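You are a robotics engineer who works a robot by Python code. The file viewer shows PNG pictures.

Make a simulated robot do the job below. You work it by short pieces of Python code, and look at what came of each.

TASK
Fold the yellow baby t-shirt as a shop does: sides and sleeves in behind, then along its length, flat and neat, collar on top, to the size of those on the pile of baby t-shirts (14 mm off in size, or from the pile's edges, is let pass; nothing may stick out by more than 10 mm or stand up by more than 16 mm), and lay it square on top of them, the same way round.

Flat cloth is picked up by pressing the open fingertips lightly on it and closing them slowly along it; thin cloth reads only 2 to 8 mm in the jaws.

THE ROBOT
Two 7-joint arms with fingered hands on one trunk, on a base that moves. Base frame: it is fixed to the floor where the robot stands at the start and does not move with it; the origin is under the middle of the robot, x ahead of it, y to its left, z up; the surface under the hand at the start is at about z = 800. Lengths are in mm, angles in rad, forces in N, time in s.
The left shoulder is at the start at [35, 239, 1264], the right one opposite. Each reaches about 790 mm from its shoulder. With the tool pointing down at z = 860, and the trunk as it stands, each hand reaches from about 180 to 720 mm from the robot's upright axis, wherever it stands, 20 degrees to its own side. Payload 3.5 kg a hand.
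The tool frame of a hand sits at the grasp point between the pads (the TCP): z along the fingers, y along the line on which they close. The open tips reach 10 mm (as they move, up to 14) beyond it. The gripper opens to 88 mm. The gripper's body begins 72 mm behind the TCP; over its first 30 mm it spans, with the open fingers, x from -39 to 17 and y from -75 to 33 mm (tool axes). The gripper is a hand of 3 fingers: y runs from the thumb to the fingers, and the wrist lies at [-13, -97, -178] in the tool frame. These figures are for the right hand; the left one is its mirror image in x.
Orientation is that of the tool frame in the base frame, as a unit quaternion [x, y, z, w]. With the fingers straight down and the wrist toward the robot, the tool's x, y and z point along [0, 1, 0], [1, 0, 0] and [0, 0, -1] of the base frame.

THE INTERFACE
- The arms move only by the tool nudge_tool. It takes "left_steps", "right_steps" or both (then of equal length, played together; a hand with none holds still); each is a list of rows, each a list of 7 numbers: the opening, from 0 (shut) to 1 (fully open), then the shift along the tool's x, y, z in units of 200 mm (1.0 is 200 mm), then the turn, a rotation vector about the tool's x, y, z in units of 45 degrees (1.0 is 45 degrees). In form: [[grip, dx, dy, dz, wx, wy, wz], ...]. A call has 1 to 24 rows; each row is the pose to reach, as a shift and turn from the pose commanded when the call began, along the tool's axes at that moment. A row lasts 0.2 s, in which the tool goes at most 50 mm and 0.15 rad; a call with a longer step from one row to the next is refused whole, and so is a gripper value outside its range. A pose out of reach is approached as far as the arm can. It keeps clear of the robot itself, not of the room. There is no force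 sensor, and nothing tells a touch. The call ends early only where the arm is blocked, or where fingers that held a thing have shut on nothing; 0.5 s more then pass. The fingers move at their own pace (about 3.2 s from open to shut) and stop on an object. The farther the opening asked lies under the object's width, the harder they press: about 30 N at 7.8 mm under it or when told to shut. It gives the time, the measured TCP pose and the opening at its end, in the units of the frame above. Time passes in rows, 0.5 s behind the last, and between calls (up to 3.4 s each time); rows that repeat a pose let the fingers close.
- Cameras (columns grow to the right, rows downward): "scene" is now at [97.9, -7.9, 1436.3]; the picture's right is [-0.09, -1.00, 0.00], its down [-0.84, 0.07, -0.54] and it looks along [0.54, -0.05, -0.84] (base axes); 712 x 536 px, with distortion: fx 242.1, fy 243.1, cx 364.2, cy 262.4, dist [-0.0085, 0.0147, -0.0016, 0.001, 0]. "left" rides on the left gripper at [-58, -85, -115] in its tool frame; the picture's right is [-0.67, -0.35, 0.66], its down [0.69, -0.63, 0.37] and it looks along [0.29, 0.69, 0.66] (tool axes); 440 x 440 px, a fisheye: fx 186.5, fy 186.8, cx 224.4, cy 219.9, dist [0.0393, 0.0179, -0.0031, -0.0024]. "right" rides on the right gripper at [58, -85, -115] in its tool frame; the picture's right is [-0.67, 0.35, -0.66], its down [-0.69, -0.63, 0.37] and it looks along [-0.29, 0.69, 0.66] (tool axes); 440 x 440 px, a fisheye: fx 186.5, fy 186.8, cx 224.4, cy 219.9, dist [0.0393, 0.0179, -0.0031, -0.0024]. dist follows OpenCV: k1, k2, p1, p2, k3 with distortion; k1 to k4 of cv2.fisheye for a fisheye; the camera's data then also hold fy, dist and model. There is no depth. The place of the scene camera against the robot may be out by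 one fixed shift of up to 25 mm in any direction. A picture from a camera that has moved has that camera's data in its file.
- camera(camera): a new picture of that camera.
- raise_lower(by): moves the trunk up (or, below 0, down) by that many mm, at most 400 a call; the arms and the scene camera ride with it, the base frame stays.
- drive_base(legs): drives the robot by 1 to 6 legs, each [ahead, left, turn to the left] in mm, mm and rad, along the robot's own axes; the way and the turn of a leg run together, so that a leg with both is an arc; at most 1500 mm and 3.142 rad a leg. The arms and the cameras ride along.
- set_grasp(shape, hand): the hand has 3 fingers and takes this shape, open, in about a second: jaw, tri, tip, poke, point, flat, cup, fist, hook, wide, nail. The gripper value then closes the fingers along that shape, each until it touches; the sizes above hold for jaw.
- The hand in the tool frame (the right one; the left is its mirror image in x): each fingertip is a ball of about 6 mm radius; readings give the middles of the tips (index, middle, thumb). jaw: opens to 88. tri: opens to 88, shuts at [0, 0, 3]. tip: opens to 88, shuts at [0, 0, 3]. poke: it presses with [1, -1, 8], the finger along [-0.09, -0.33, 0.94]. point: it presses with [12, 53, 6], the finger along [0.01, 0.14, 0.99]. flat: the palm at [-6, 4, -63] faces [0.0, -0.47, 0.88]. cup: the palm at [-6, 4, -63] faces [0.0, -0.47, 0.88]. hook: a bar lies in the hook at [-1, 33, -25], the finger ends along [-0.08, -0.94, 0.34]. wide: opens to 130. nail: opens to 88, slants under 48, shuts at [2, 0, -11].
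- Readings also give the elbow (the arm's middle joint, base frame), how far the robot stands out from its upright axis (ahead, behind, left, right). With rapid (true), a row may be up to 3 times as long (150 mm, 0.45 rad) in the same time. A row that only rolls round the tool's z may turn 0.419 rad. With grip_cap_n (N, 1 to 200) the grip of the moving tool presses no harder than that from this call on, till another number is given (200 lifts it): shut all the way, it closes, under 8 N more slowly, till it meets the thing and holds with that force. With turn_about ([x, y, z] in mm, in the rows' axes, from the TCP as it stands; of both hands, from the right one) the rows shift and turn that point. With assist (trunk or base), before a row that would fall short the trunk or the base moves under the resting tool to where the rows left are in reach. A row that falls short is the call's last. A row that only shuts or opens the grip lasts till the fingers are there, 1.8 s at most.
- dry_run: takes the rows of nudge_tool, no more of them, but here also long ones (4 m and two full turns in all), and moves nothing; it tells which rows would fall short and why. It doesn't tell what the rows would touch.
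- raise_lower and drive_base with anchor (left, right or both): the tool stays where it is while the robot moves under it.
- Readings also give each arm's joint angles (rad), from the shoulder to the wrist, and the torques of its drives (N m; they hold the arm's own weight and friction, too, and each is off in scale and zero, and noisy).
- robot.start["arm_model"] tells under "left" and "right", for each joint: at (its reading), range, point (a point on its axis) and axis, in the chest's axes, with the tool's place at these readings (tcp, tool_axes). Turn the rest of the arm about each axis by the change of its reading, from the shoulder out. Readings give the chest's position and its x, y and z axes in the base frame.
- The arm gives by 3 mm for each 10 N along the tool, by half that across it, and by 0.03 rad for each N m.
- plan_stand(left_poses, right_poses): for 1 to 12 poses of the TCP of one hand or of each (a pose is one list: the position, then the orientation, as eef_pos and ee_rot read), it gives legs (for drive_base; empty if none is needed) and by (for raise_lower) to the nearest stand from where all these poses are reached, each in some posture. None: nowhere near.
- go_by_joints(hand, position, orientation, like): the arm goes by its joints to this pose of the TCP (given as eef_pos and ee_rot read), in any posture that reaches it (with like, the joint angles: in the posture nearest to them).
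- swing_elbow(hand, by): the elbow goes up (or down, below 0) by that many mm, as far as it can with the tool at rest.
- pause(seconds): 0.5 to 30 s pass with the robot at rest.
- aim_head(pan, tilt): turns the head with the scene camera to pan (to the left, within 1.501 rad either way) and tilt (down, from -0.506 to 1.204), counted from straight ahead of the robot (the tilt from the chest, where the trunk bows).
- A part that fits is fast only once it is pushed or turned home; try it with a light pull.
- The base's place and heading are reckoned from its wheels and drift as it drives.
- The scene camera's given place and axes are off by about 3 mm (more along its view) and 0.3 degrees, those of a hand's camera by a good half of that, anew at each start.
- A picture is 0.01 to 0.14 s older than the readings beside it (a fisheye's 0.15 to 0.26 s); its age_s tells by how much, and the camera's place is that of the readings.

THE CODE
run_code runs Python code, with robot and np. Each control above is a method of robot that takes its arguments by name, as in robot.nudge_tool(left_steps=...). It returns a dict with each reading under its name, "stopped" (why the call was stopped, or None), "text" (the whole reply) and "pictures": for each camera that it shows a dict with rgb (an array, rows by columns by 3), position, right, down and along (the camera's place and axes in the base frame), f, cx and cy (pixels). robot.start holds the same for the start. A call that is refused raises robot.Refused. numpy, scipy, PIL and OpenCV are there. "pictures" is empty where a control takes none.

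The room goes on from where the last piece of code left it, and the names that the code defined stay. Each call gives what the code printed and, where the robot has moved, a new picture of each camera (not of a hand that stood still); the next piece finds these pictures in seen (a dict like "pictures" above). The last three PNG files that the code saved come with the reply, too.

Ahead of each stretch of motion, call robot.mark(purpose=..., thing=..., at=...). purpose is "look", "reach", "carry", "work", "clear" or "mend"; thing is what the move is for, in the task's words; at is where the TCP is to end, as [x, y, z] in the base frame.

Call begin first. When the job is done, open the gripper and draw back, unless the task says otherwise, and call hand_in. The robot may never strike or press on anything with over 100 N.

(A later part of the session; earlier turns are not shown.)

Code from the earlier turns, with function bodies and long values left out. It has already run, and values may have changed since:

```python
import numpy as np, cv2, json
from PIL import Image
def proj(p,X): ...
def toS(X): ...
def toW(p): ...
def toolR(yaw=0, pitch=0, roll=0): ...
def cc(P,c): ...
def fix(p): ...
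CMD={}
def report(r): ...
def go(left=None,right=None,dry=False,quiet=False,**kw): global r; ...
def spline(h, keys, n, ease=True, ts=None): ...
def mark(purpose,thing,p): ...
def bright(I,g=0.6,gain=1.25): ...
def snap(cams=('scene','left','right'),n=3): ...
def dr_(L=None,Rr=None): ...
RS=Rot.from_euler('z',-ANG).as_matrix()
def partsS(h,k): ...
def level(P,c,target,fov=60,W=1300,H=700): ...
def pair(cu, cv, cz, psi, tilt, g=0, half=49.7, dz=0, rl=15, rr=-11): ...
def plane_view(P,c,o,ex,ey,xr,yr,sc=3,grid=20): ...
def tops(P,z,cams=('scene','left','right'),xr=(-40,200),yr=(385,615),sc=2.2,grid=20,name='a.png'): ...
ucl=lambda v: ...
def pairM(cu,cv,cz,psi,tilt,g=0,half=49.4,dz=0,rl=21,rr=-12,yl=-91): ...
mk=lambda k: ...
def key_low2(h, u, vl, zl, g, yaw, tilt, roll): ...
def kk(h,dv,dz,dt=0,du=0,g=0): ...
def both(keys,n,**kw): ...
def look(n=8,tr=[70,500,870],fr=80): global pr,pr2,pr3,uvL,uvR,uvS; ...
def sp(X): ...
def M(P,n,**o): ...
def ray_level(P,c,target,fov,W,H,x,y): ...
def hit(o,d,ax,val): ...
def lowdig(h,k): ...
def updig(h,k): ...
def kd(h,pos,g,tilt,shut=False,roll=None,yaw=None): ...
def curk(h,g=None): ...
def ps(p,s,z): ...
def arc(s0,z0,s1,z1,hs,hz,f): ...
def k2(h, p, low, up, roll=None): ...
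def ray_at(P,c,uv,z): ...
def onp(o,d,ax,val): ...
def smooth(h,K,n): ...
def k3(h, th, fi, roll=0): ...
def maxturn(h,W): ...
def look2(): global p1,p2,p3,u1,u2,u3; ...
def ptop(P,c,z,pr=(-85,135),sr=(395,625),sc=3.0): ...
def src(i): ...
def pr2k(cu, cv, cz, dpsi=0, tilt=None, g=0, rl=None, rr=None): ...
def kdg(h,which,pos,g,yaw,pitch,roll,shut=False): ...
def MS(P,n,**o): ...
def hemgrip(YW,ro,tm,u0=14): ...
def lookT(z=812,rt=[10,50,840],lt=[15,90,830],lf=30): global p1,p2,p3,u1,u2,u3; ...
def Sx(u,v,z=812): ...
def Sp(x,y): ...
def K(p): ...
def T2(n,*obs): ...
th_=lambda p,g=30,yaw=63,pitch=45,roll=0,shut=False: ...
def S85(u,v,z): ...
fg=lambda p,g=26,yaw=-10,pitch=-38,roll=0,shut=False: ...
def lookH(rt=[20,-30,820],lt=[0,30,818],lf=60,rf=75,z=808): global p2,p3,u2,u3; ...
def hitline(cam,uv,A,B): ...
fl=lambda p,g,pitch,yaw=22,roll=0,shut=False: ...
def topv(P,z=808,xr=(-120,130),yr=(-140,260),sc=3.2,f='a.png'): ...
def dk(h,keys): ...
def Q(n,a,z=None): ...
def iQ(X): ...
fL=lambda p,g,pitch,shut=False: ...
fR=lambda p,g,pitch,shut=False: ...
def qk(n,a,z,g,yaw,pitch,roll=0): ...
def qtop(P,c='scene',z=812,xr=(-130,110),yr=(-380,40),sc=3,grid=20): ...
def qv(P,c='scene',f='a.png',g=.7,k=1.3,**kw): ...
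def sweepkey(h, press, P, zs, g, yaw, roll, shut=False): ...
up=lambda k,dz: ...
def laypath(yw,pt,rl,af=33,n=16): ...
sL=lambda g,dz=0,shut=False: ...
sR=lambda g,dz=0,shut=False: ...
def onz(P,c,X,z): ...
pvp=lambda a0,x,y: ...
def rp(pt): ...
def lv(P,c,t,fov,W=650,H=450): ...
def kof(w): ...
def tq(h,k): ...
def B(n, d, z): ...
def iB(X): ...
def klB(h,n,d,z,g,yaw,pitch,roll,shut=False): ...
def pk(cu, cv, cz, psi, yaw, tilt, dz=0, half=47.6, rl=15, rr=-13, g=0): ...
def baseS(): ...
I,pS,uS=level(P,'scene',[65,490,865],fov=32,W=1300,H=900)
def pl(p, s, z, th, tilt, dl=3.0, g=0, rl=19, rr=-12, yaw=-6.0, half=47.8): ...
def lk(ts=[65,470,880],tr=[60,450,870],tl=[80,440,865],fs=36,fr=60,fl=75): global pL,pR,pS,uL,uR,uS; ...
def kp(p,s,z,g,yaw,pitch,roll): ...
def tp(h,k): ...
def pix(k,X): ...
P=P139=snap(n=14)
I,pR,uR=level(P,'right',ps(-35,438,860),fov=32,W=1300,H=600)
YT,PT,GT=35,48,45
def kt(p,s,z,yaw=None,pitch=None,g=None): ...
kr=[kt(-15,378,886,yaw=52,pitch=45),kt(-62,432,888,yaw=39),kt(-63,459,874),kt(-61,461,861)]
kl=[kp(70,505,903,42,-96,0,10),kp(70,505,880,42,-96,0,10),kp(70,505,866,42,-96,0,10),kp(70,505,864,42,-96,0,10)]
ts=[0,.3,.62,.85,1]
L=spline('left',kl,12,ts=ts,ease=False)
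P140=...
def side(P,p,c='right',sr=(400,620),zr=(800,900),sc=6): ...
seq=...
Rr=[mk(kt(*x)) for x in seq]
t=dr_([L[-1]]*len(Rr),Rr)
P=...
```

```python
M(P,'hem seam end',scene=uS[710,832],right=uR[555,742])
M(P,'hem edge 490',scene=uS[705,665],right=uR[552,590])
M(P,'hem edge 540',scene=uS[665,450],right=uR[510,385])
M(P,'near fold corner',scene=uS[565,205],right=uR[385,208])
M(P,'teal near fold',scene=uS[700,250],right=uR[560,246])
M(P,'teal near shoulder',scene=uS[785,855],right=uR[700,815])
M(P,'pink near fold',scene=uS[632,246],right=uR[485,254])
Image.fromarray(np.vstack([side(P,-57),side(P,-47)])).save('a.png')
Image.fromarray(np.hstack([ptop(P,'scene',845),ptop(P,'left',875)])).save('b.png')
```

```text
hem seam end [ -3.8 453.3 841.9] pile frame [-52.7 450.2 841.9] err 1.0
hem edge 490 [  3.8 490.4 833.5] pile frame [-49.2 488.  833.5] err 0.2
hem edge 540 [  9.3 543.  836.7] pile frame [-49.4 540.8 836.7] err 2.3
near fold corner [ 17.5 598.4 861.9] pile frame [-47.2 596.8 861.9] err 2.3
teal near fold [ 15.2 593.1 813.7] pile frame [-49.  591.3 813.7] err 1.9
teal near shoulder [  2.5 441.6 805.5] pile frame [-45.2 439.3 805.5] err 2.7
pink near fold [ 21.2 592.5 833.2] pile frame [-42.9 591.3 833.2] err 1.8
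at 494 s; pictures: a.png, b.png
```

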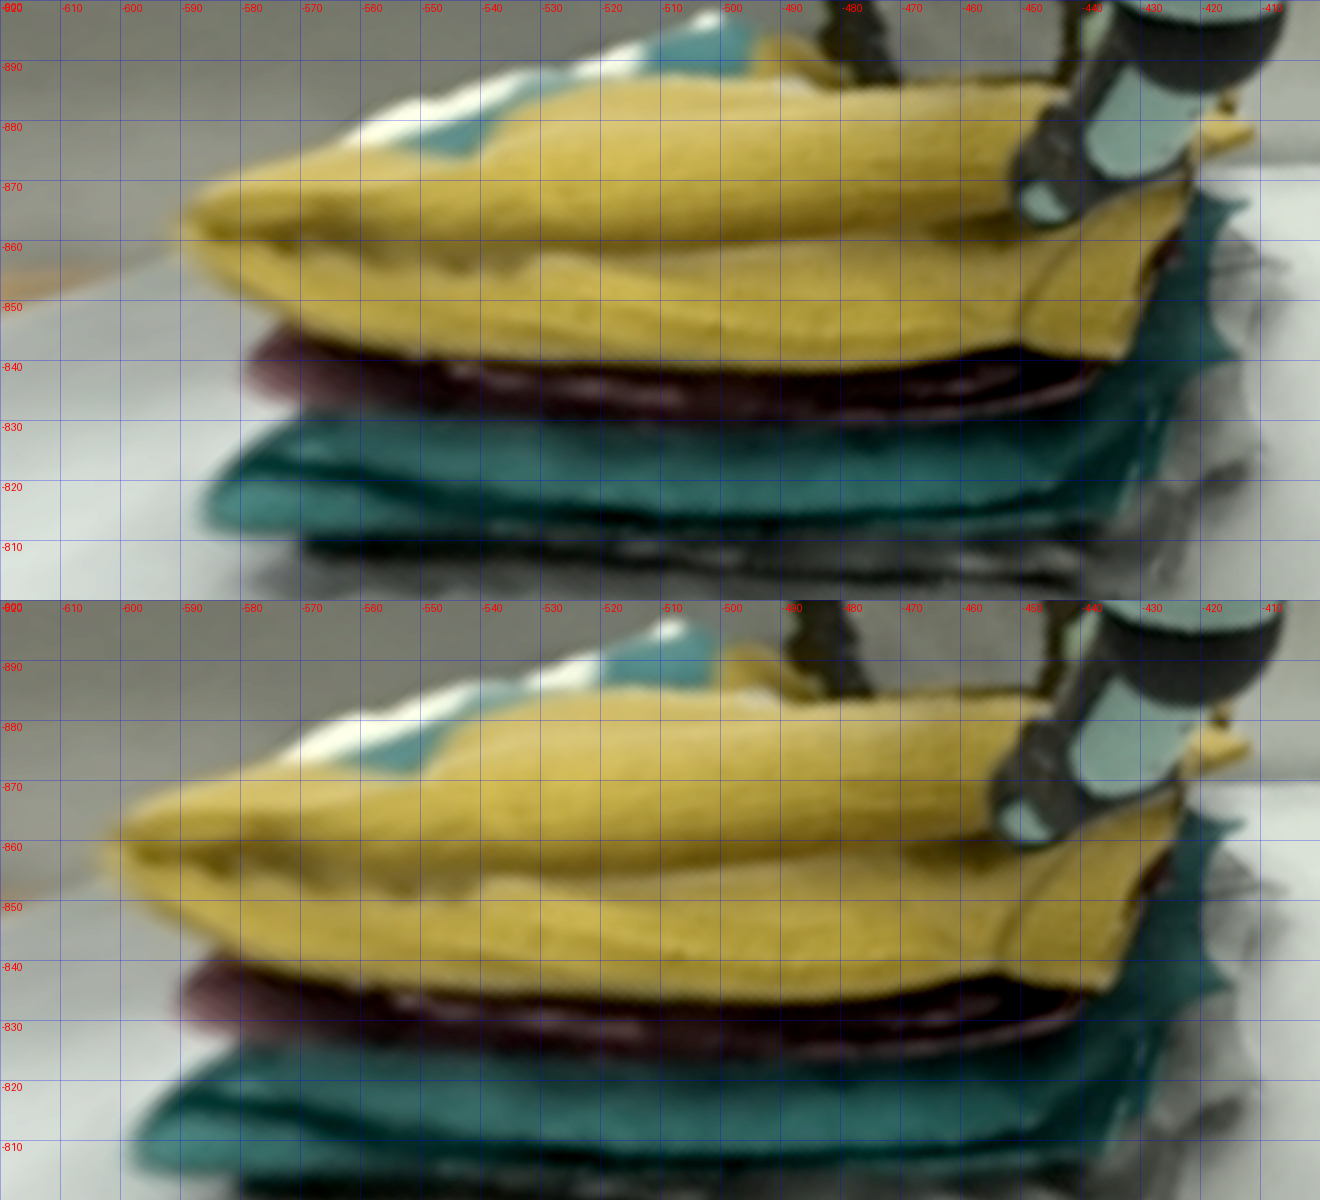

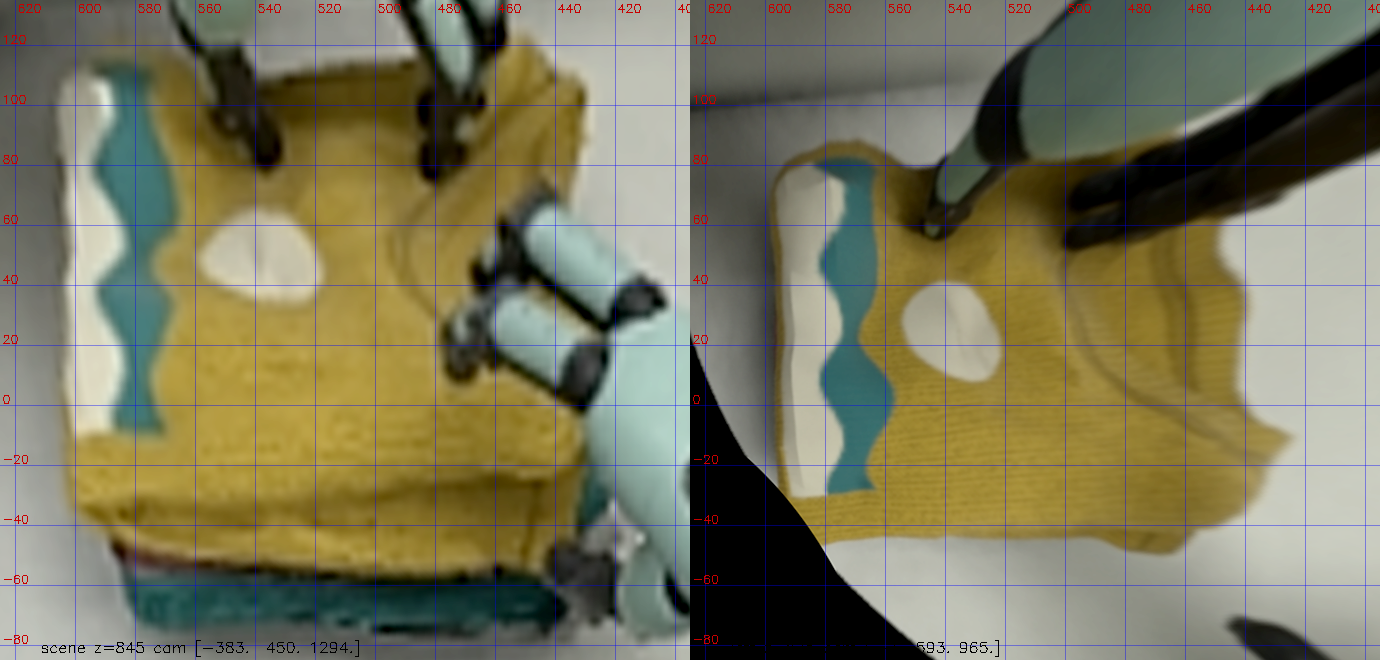

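```python
kl=[kp(70,506,890,42,-96,0,10),kp(66,530,912,38,-96,0,10),kp(58,562,914,30,-96,0,10)]
L=spline('left',kl,7)
t=dr_(L,[mk(curk('right'))]*len(L)); print(t)
if t.startswith('every row'):
    mark('work','smooth the yellow t-shirt flat: over to its fold end',kl[-1][:3])
    go(L,None)
    P142=lk(ts=[60,495,860],tr=ps(0,500,862),tl=[70,500,870],fs=30,fr=60,fl=95); P=P142
    for c in P: print(c,sp(toS(cc(P,c)['position'])))
    Image.fromarray(np.hstack([ptop(P,'left',875),ptop(P,'scene',875)])).save('c.png')
```

```text
every row is in reach
["left joints allow a turn about the tool's z of: [0.698, -2.967]"]
t 495.8 stopped None chest z 1148.9
left S [118.2 553.1 914. ] cmd [118.4 552.4 914. ] ypr [-95.8   0.3  10.1] open 27.7 q [1.18, 0.47, -0.6, 1.18, 1.88, -1.61, -0.59]
    tips [[112.8, 534.9, 909.5], [126.2, 532.0, 913.5], [120.2, 570.2, 911.7]] tool [[-4.3, 18.7, 3.9], [9.8, 20.2, 2.4], [-0.1, -17.2, 2.2]] tq [13.93, 4.38, 5.51, 4.02, 0.32, 0.39, 0.01]
right S [-18.4 453.5 904. ] cmd [-17.7 453.3 903.6] ypr [34.8 47.8  0.2] open 45.2 q [0.75, 0.97, -1.2, 2.24, 2.22, 0.91, -1.75]
    tips [[-3.0, 469.7, 921.5], [4.1, 458.3, 923.9], [-33.1, 443.6, 880.9]] tool [[4.5, 27.7, 4.5], [-8.9, 29.0, 2.4], [0.2, -29.0, 2.4]] tq [8.69, 4.26, 3.64, 2.8, -0.41, -0.11, -0.02]
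scene [-382.8  450.5 1294. ]
left [ -18.2  650.9 1015.2]
right [-215.4  398.8  919.7]
at 496 s; pictures: scene, left, a.png, b.png, c.png
```

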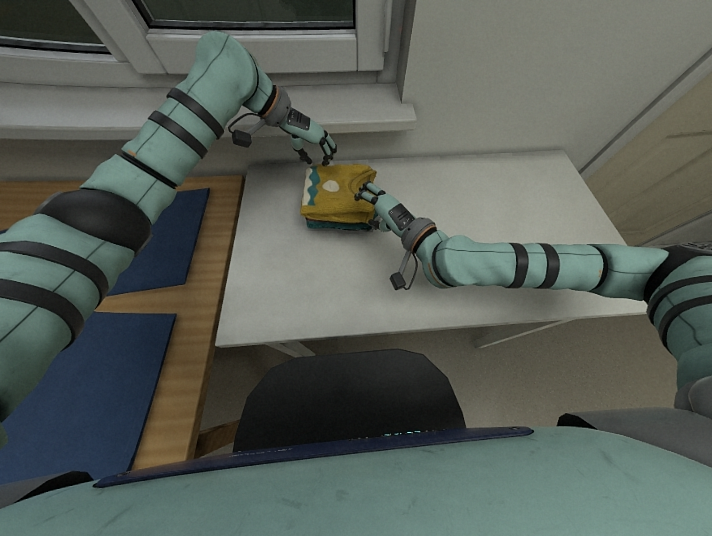

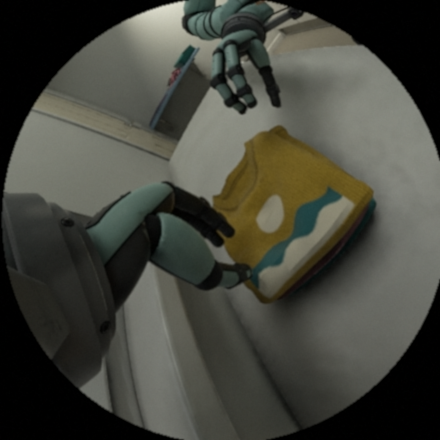

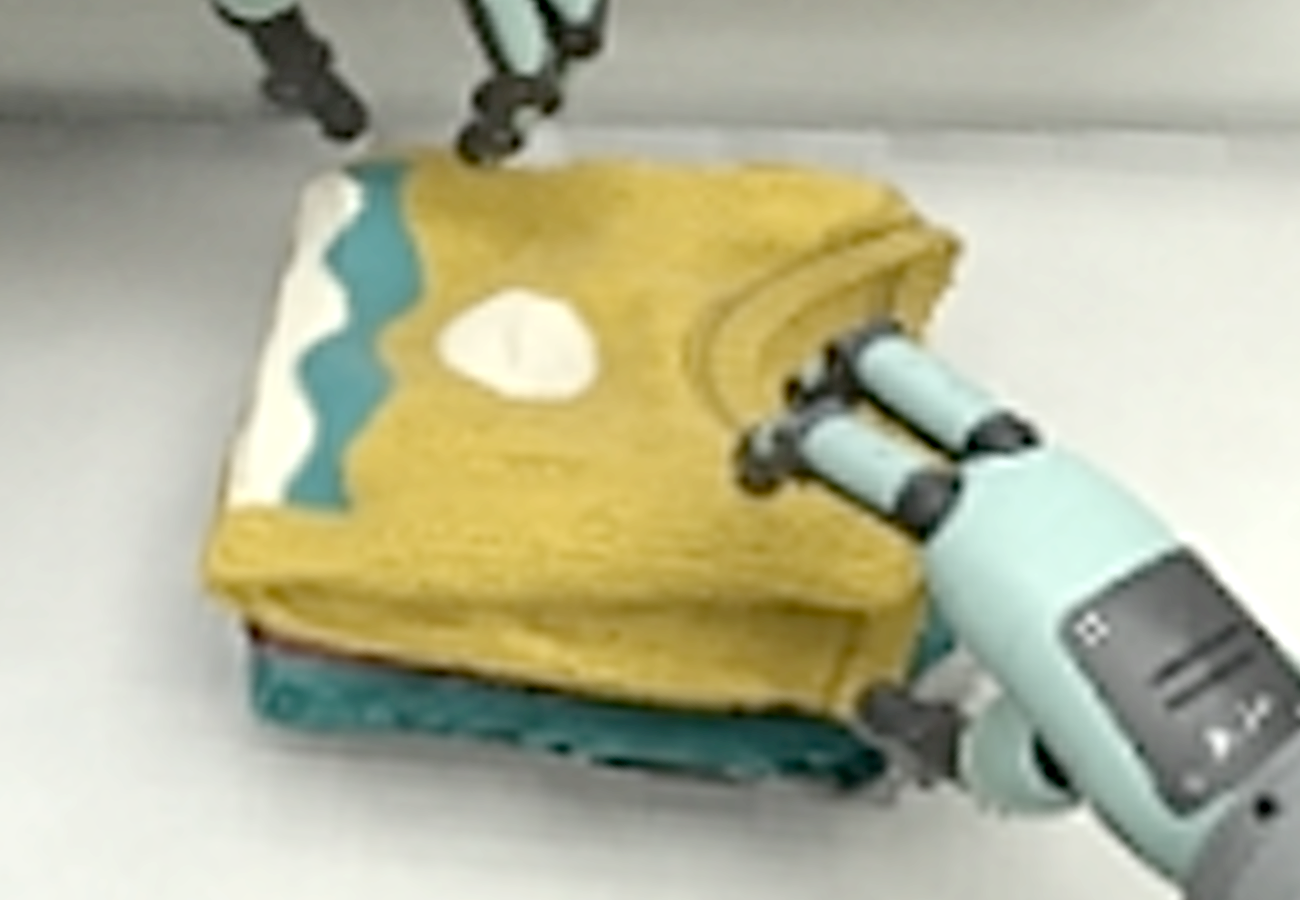

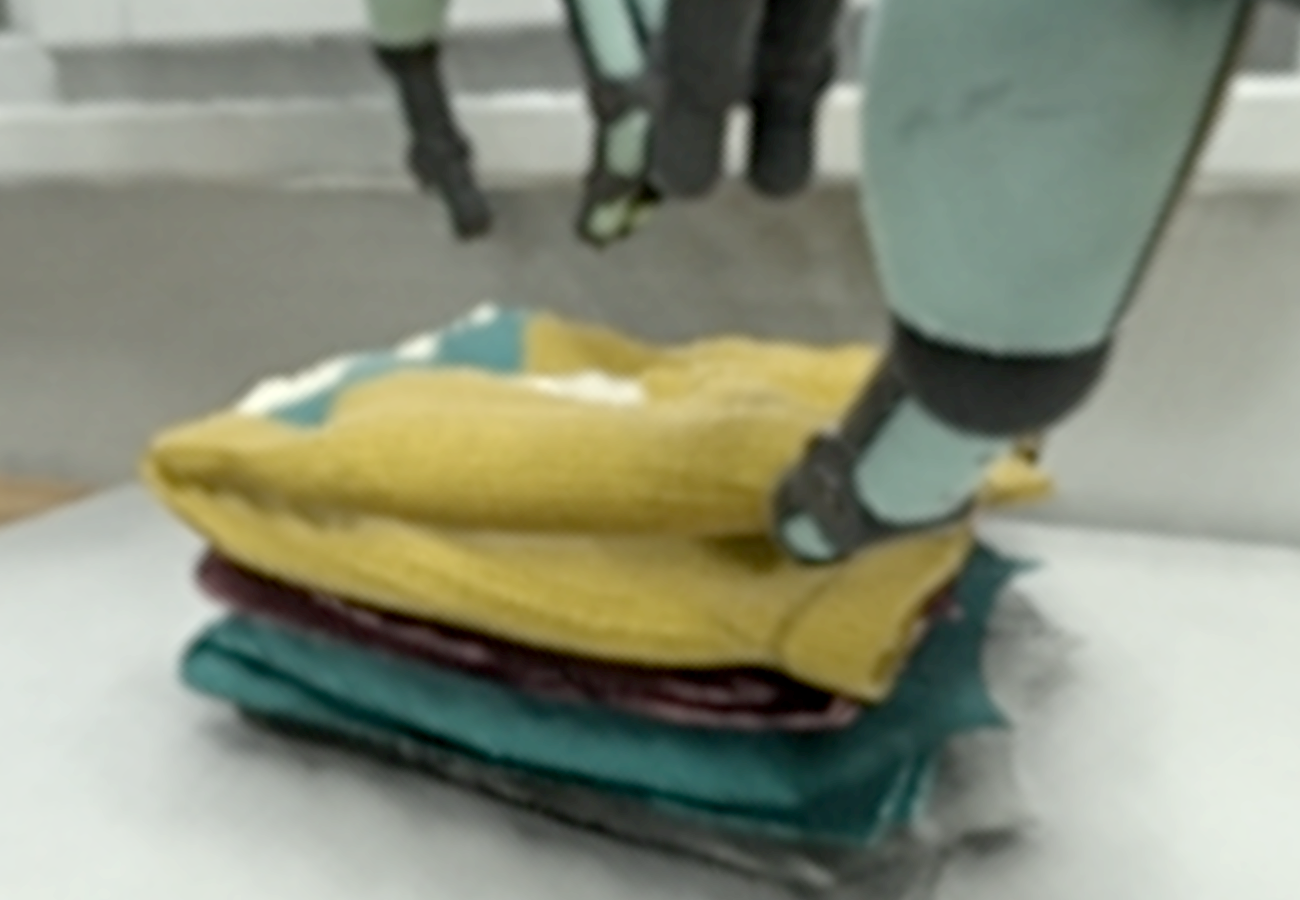

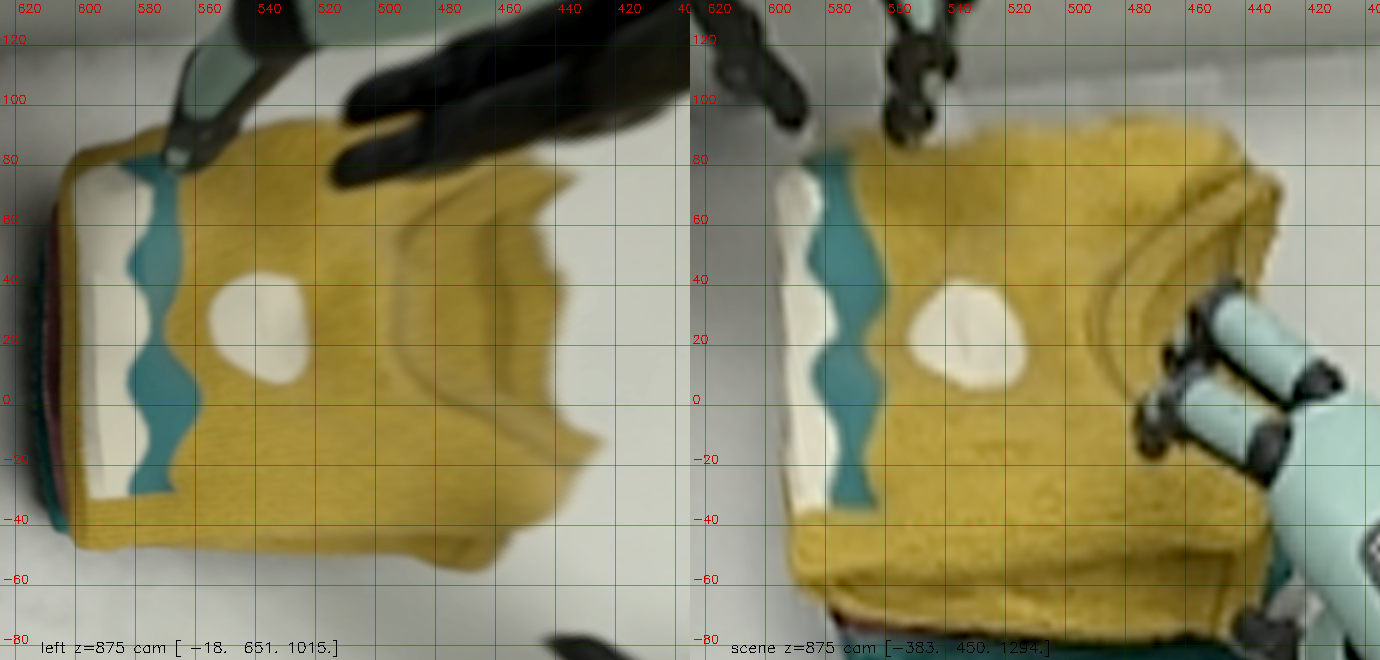

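```python
P=P142=snap(n=12)
I,pL,uL=level(P,'left',ps(-30,480,860),fov=45,W=1300,H=900); Image.fromarray(np.asarray(bright(I,.55,1.5))).save('a.png')
I,pR,uR=level(P,'right',ps(-55,455,850),fov=28,W=1300,H=900); Image.fromarray(np.asarray(bright(I,.55,1.5))).save('b.png')
Image.fromarray(np.vstack([side(P,-30,zr=(830,900)),side(P,20,zr=(830,900)),side(P,70,zr=(830,900))])).save('c.png')
```

```text
at 496 s; pictures: a.png, b.png, c.png
```

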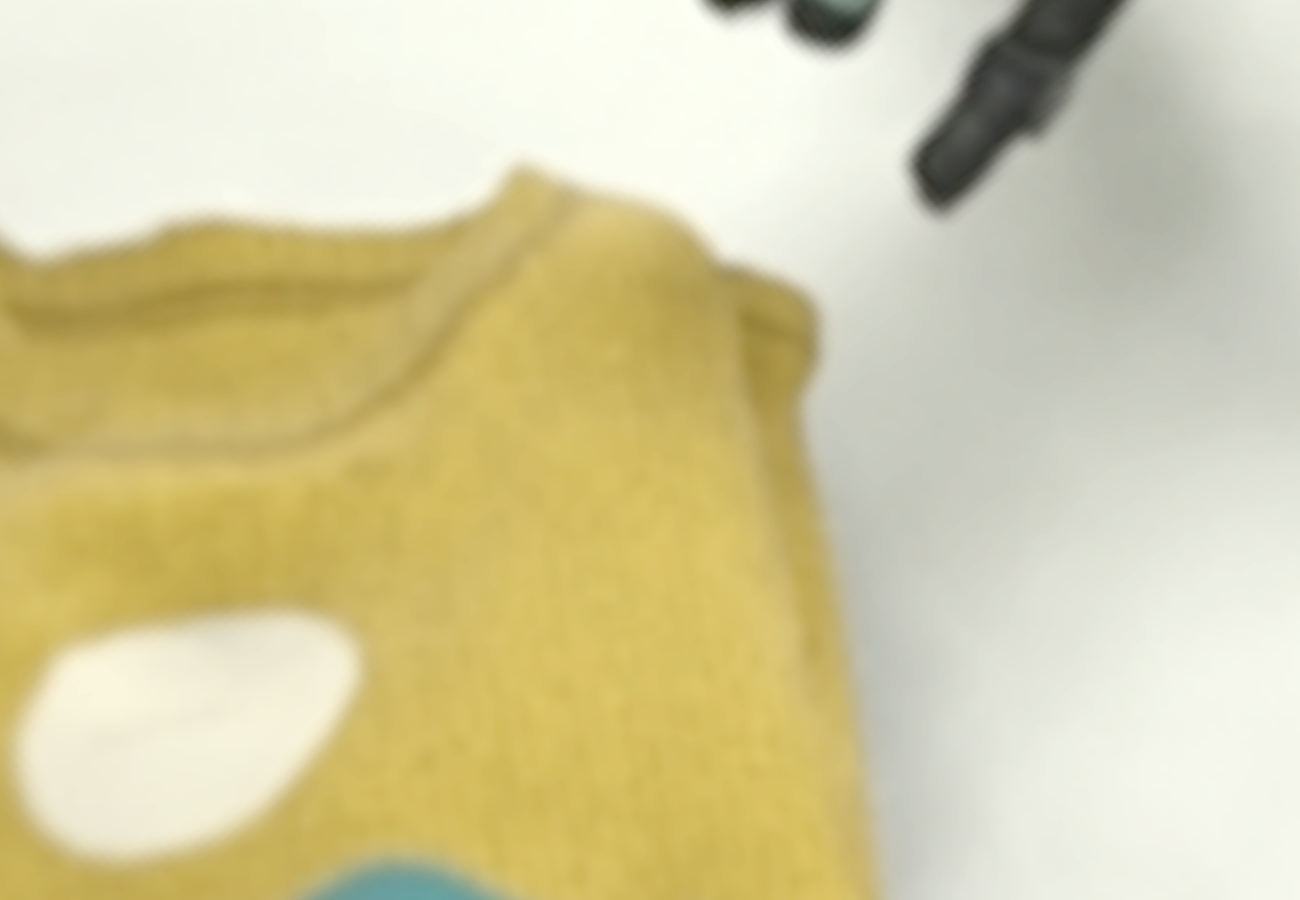

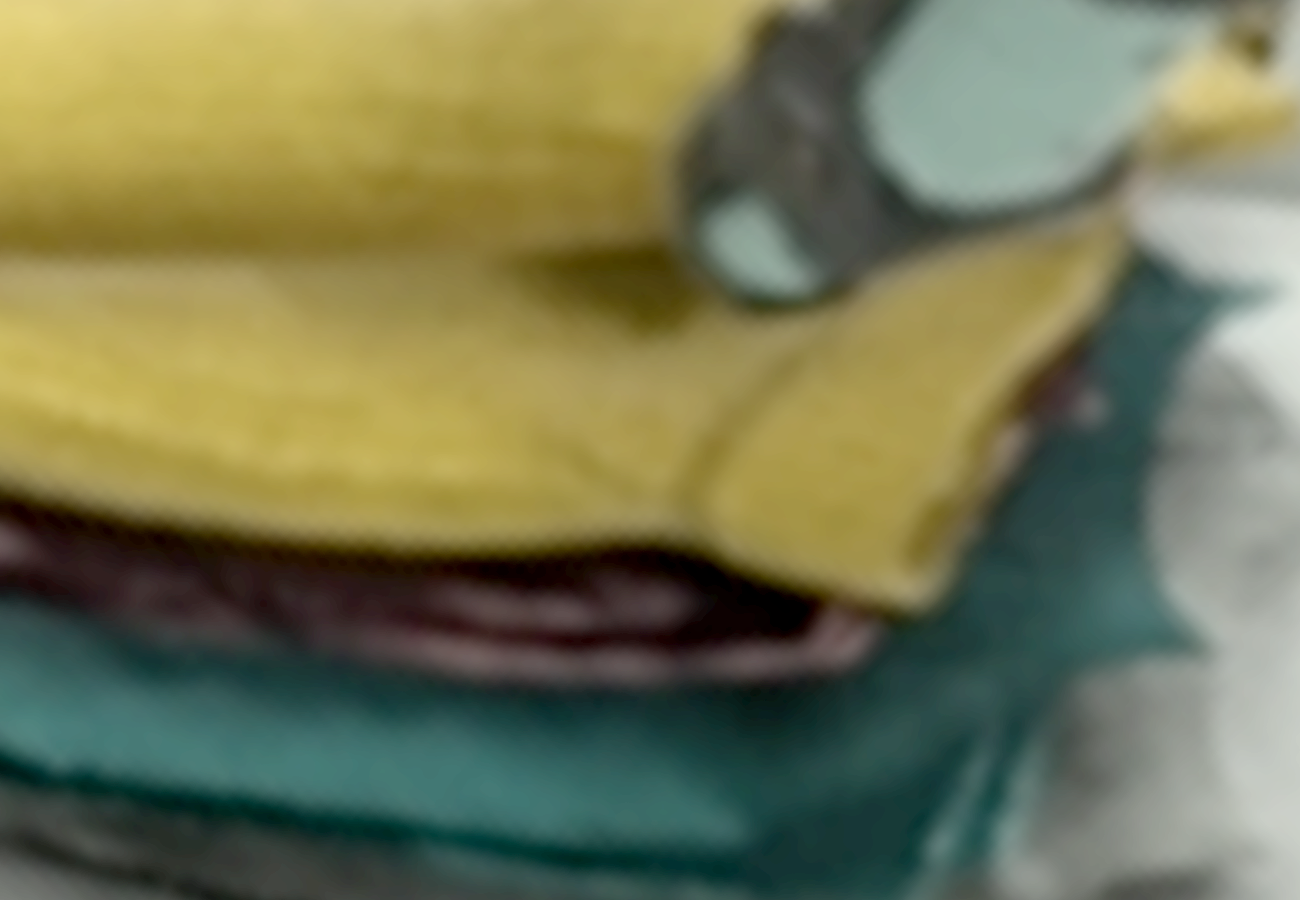

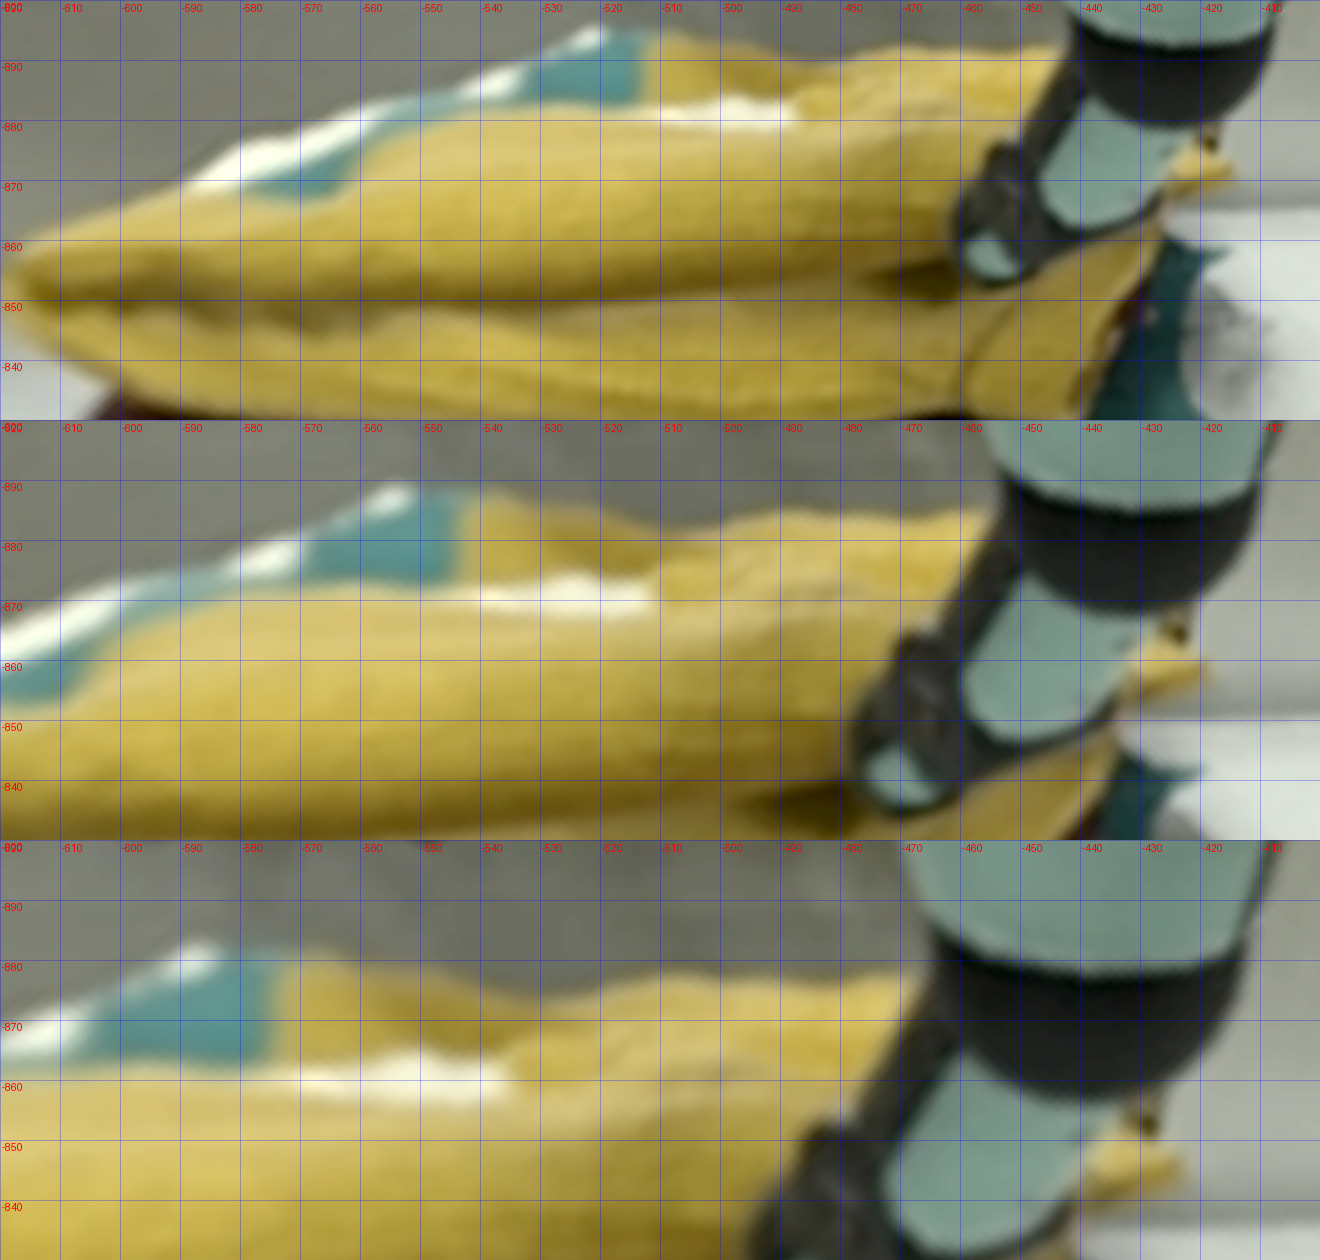

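```python
M(P,'hem corner',left=uL[305,815],right=uR[600,925])
M(P,'hem seam end',left=uL[355,812],right=uR[520,700])
M(P,'hem edge 480',left=uL[480,818],right=uR[490,350])
def rayz(P,c,uv,z):
    p=fix(cc(P,c)); best=None
    from scipy.optimize import least_squares
    f=lambda x:proj(p,toW([x[0],x[1],z])[None])[0]-uv
    x=least_squares(f,[50,500]).x; return sp([x[0],x[1],z])
for y,x in ((305,815),(355,815),(400,802),(500,822),(700,855),(880,882)):
    print((y,x),[rayz(P,'left',uL[y,x],z).tolist() for z in (845,850,868)])
for y,x in ((270,725),(400,755),(600,790)):
    print('top edge',(y,x),[rayz(P,'left',uL[y,x],z).tolist() for z in (868,872)])
```

```text
hem corner [-16.3 436.1 847. ] pile frame [-63.4 431.8 847. ] err 1.9
hem seam end [-11.6 452.1 849. ] pile frame [-60.3 448.2 849. ] err 1.8
hem edge 480 [ -5.9 479.1 846.2] pile frame [-57.7 475.7 846.2] err 1.7
(305, 815) [[-63.4, 426.8, 845.0], [-62.1, 433.4, 850.0], [-57.3, 457.1, 868.0]]
(355, 815) [[-61.3, 441.0, 845.0], [-60.1, 447.2, 850.0], [-55.5, 469.4, 868.0]]
(400, 802) [[-57.4, 452.8, 845.0], [-56.2, 458.6, 850.0], [-52.1, 479.6, 868.0]]
(500, 822) [[-57.1, 476.9, 845.0], [-56.0, 482.0, 850.0], [-51.9, 500.4, 868.0]]
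(700, 855) [[-55.7, 516.5, 845.0], [-54.6, 520.4, 850.0], [-50.6, 534.6, 868.0]]
(880, 882) [[-54.4, 544.7, 845.0], [-53.3, 547.8, 850.0], [-49.5, 559.1, 868.0]]
top edge (270, 725) [[-44.3, 446.9, 868.0], [-43.6, 452.4, 872.0]]
top edge (400, 755) [[-45.3, 479.1, 868.0], [-44.6, 483.8, 872.0]]
top edge (600, 790) [[-45.1, 518.2, 868.0], [-44.4, 521.8, 872.0]]
at 496 s; pictures: none, as the robot has not moved
```

```python
def kflat(h,p,s,z,yaw,pitch=28,roll=0,y=45):
    # (p,s,z): point of the palm's plane under the fingers' middle
    sg=1 if h=='right' else -1
    loc=np.array([-4*sg,4,-63.])+np.array([0,0.88,0.47])*y
    R=RS@toolR(yaw=yaw,pitch=pitch,roll=roll)
    return tuple(ps(p,s,z)-R@loc)+(88,yaw,pitch,roll)
kRn=mk(curk('right'))
for nme,k in (('L far',kflat('left',80,520,856,-96)),('L end',kflat('left',35,584,858,-6,roll=0)),('L end2',kflat('left',35,584,858,-16))):
    print(nme,np.round(k),{n:sp(v).round().tolist() for n,v in partsS('left',k).items()},dr_([mk(up(k,50)),mk(k)],[kRn]*2)[:300])
kLn=mk(curk('left'))
for nme,k in (('R near',kflat('right',-34,510,856,84)),('R end',kflat('right',30,584,858,-6))):
    print(nme,np.round(k),{n:sp(v).round().tolist() for n,v in partsS('right',k).items()},dr_([kLn]*2,[mk(up(k,50)),mk(k)])[:300])
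```

```text
L far [134. 527. 799.  88. -96.  28.   0.] {'cam': [17.0, 668.0, 860.0], 'c1': [58.0, 639.0, 827.0], 'c2': [115.0, 639.0, 827.0], 'c3': [59.0, 544.0, 878.0], 'wrist': [88.0, 708.0, 910.0]} left hand would fall short: row 1, 2 (row 1: the arm is stretched; short by 7.0 mm and 0.052 rad; the last pose is in reach with the trunk moved by -100.0 mm; with assist the robot looks for a place from which the rows are in reach)
L end [ 79. 575. 801.  88.  -6.  28.   0.] {'cam': [-113.0, 522.0, 862.0], 'c1': [-84.0, 562.0, 829.0], 'c2': [-84.0, 618.0, 829.0], 'c3': [11.0, 562.0, 880.0], 'wrist': [-153.0, 592.0, 912.0]} every row is in reach
L end2 [ 79. 578. 801.  88. -16.  28.   0.] {'cam': [-121.0, 548.0, 862.0], 'c1': [-86.0, 583.0, 829.0], 'c2': [-76.0, 638.0, 829.0], 'c3': [8.0, 567.0, 880.0], 'wrist': [-148.0, 625.0, 912.0]} every row is in reach
R near [ 15. 492. 799.  88.  84.  28.   0.] {'cam': [-96.0, 362.0, 860.0], 'c1': [-55.0, 391.0, 827.0], 'c2': [2.0, 392.0, 827.0], 'c3': [-55.0, 486.0, 878.0], 'wrist': [-24.0, 322.0, 910.0]} every row is in reach
R end [ 75. 583. 801.  88.  -6.  28.   0.] {'cam': [-118.0, 645.0, 862.0], 'c1': [-89.0, 605.0, 829.0], 'c2': [-89.0, 549.0, 829.0], 'c3': [7.0, 605.0, 880.0], 'wrist': [-158.0, 574.0, 912.0]} every row is in reach
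at 496 s; pictures: scene
```

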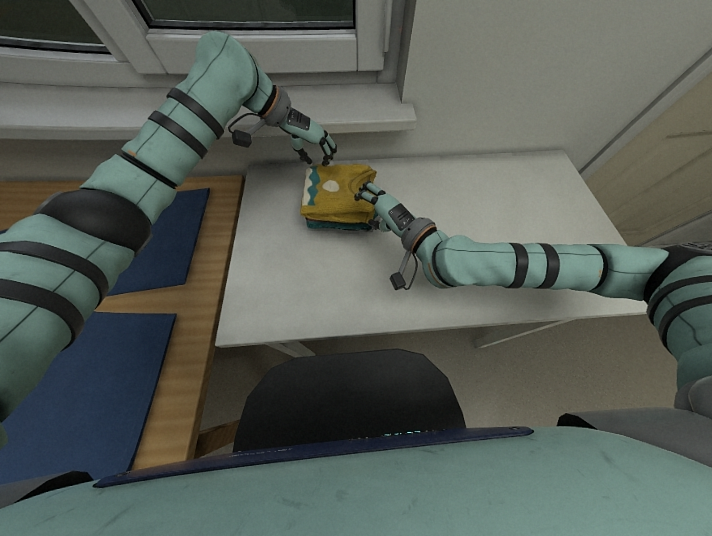

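```python
mark('work','press the folds of the yellow t-shirt flat',kflat('left',78,520,856,-90)[:3])
r=robot.set_grasp(shape='flat',hand='left'); CMD['left'][2]=88
print([l for l in r['text'].split('\n') if not l.startswith(('right_','left_joint'))]); report(r)
P143=snap(n=4); P=P143
I,pR,uR=level(P,'right',ps(58,560,950),fov=70,W=1300,H=900); Image.fromarray(np.asarray(bright(I,.6,1.5))).save('a.png')
I,pS,uS=level(P,'scene',ps(58,560,950),fov=45,W=1300,H=900); Image.fromarray(np.asarray(bright(I,.6,1.5))).save('b.png')
Image.fromarray(np.asarray(bright(Image.fromarray(P['left']['rgb']).resize((1000,1000)),.65,1.5))).save('c.png')
```

```text
['time_s: 496.7', 'left_eef_pos: [590.9, 354.7, 913.5]', 'left_ee_rot: [0.987, 0.131, 0.088, -0.009]', 'left_opening: 80.5', 'left_shape: flat', 'left_fingertips: [[-9.3, 79.1, -17.7], [9.6, 86.9, -14.0], [-38.3, 44.8, -38.4]]', 'left_elbow: [268.0, 501.0, 1035.0]', 'trunk travel left (down, up): [-226.0, 229.0]', 'robot x, y, heading: [56.8, 98.6, 0.366]', 'stands out: [640.0, 250.0, 380.0, 510.0]', 'chest position: [69.8, 105.1, 1148.9]', 'chest axes: [[0.9241, 0.3547, -0.142], [-0.3582, 0.9336, 0.0005], [0.1328, 0.0504, 0.9899]]', 'head pan, tilt: [-0.087, 0.962]']
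t 496.7 stopped None chest z 1148.9
left S [117.5 552.7 913.5] cmd [118.4 552.4 914. ] ypr [-95.8   0.3  10.1] open 80.5 q [1.17, 0.47, -0.6, 1.18, 1.87, -1.61, -0.59]
    tips [[97.3, 475.3, 929.7], [115.6, 465.6, 929.4], [68.7, 512.7, 944.8]] tool [[-9.3, 79.1, -17.7], [9.6, 86.9, -14.0], [-38.3, 44.8, -38.4]] tq [14.51, 4.32, 5.94, 3.71, 0.44, 0.32, -0.02]
right S [-18.5 453.4 904. ] cmd [-17.7 453.3 903.6] ypr [34.7 47.7  0.2] open 45.2 q [0.75, 0.97, -1.2, 2.24, 2.22, 0.91, -1.75]
    tips [[-3.0, 469.6, 921.5], [4.1, 458.2, 923.8], [-33.2, 443.5, 880.9]] tool [[4.5, 27.7, 4.5], [-8.9, 29.0, 2.4], [0.2, -29.0, 2.4]] tq [8.28, 4.44, 3.55, 2.87, -0.44, -0.14, 0.05]
at 497 s; pictures: scene, left, a.png, b.png, c.png
```

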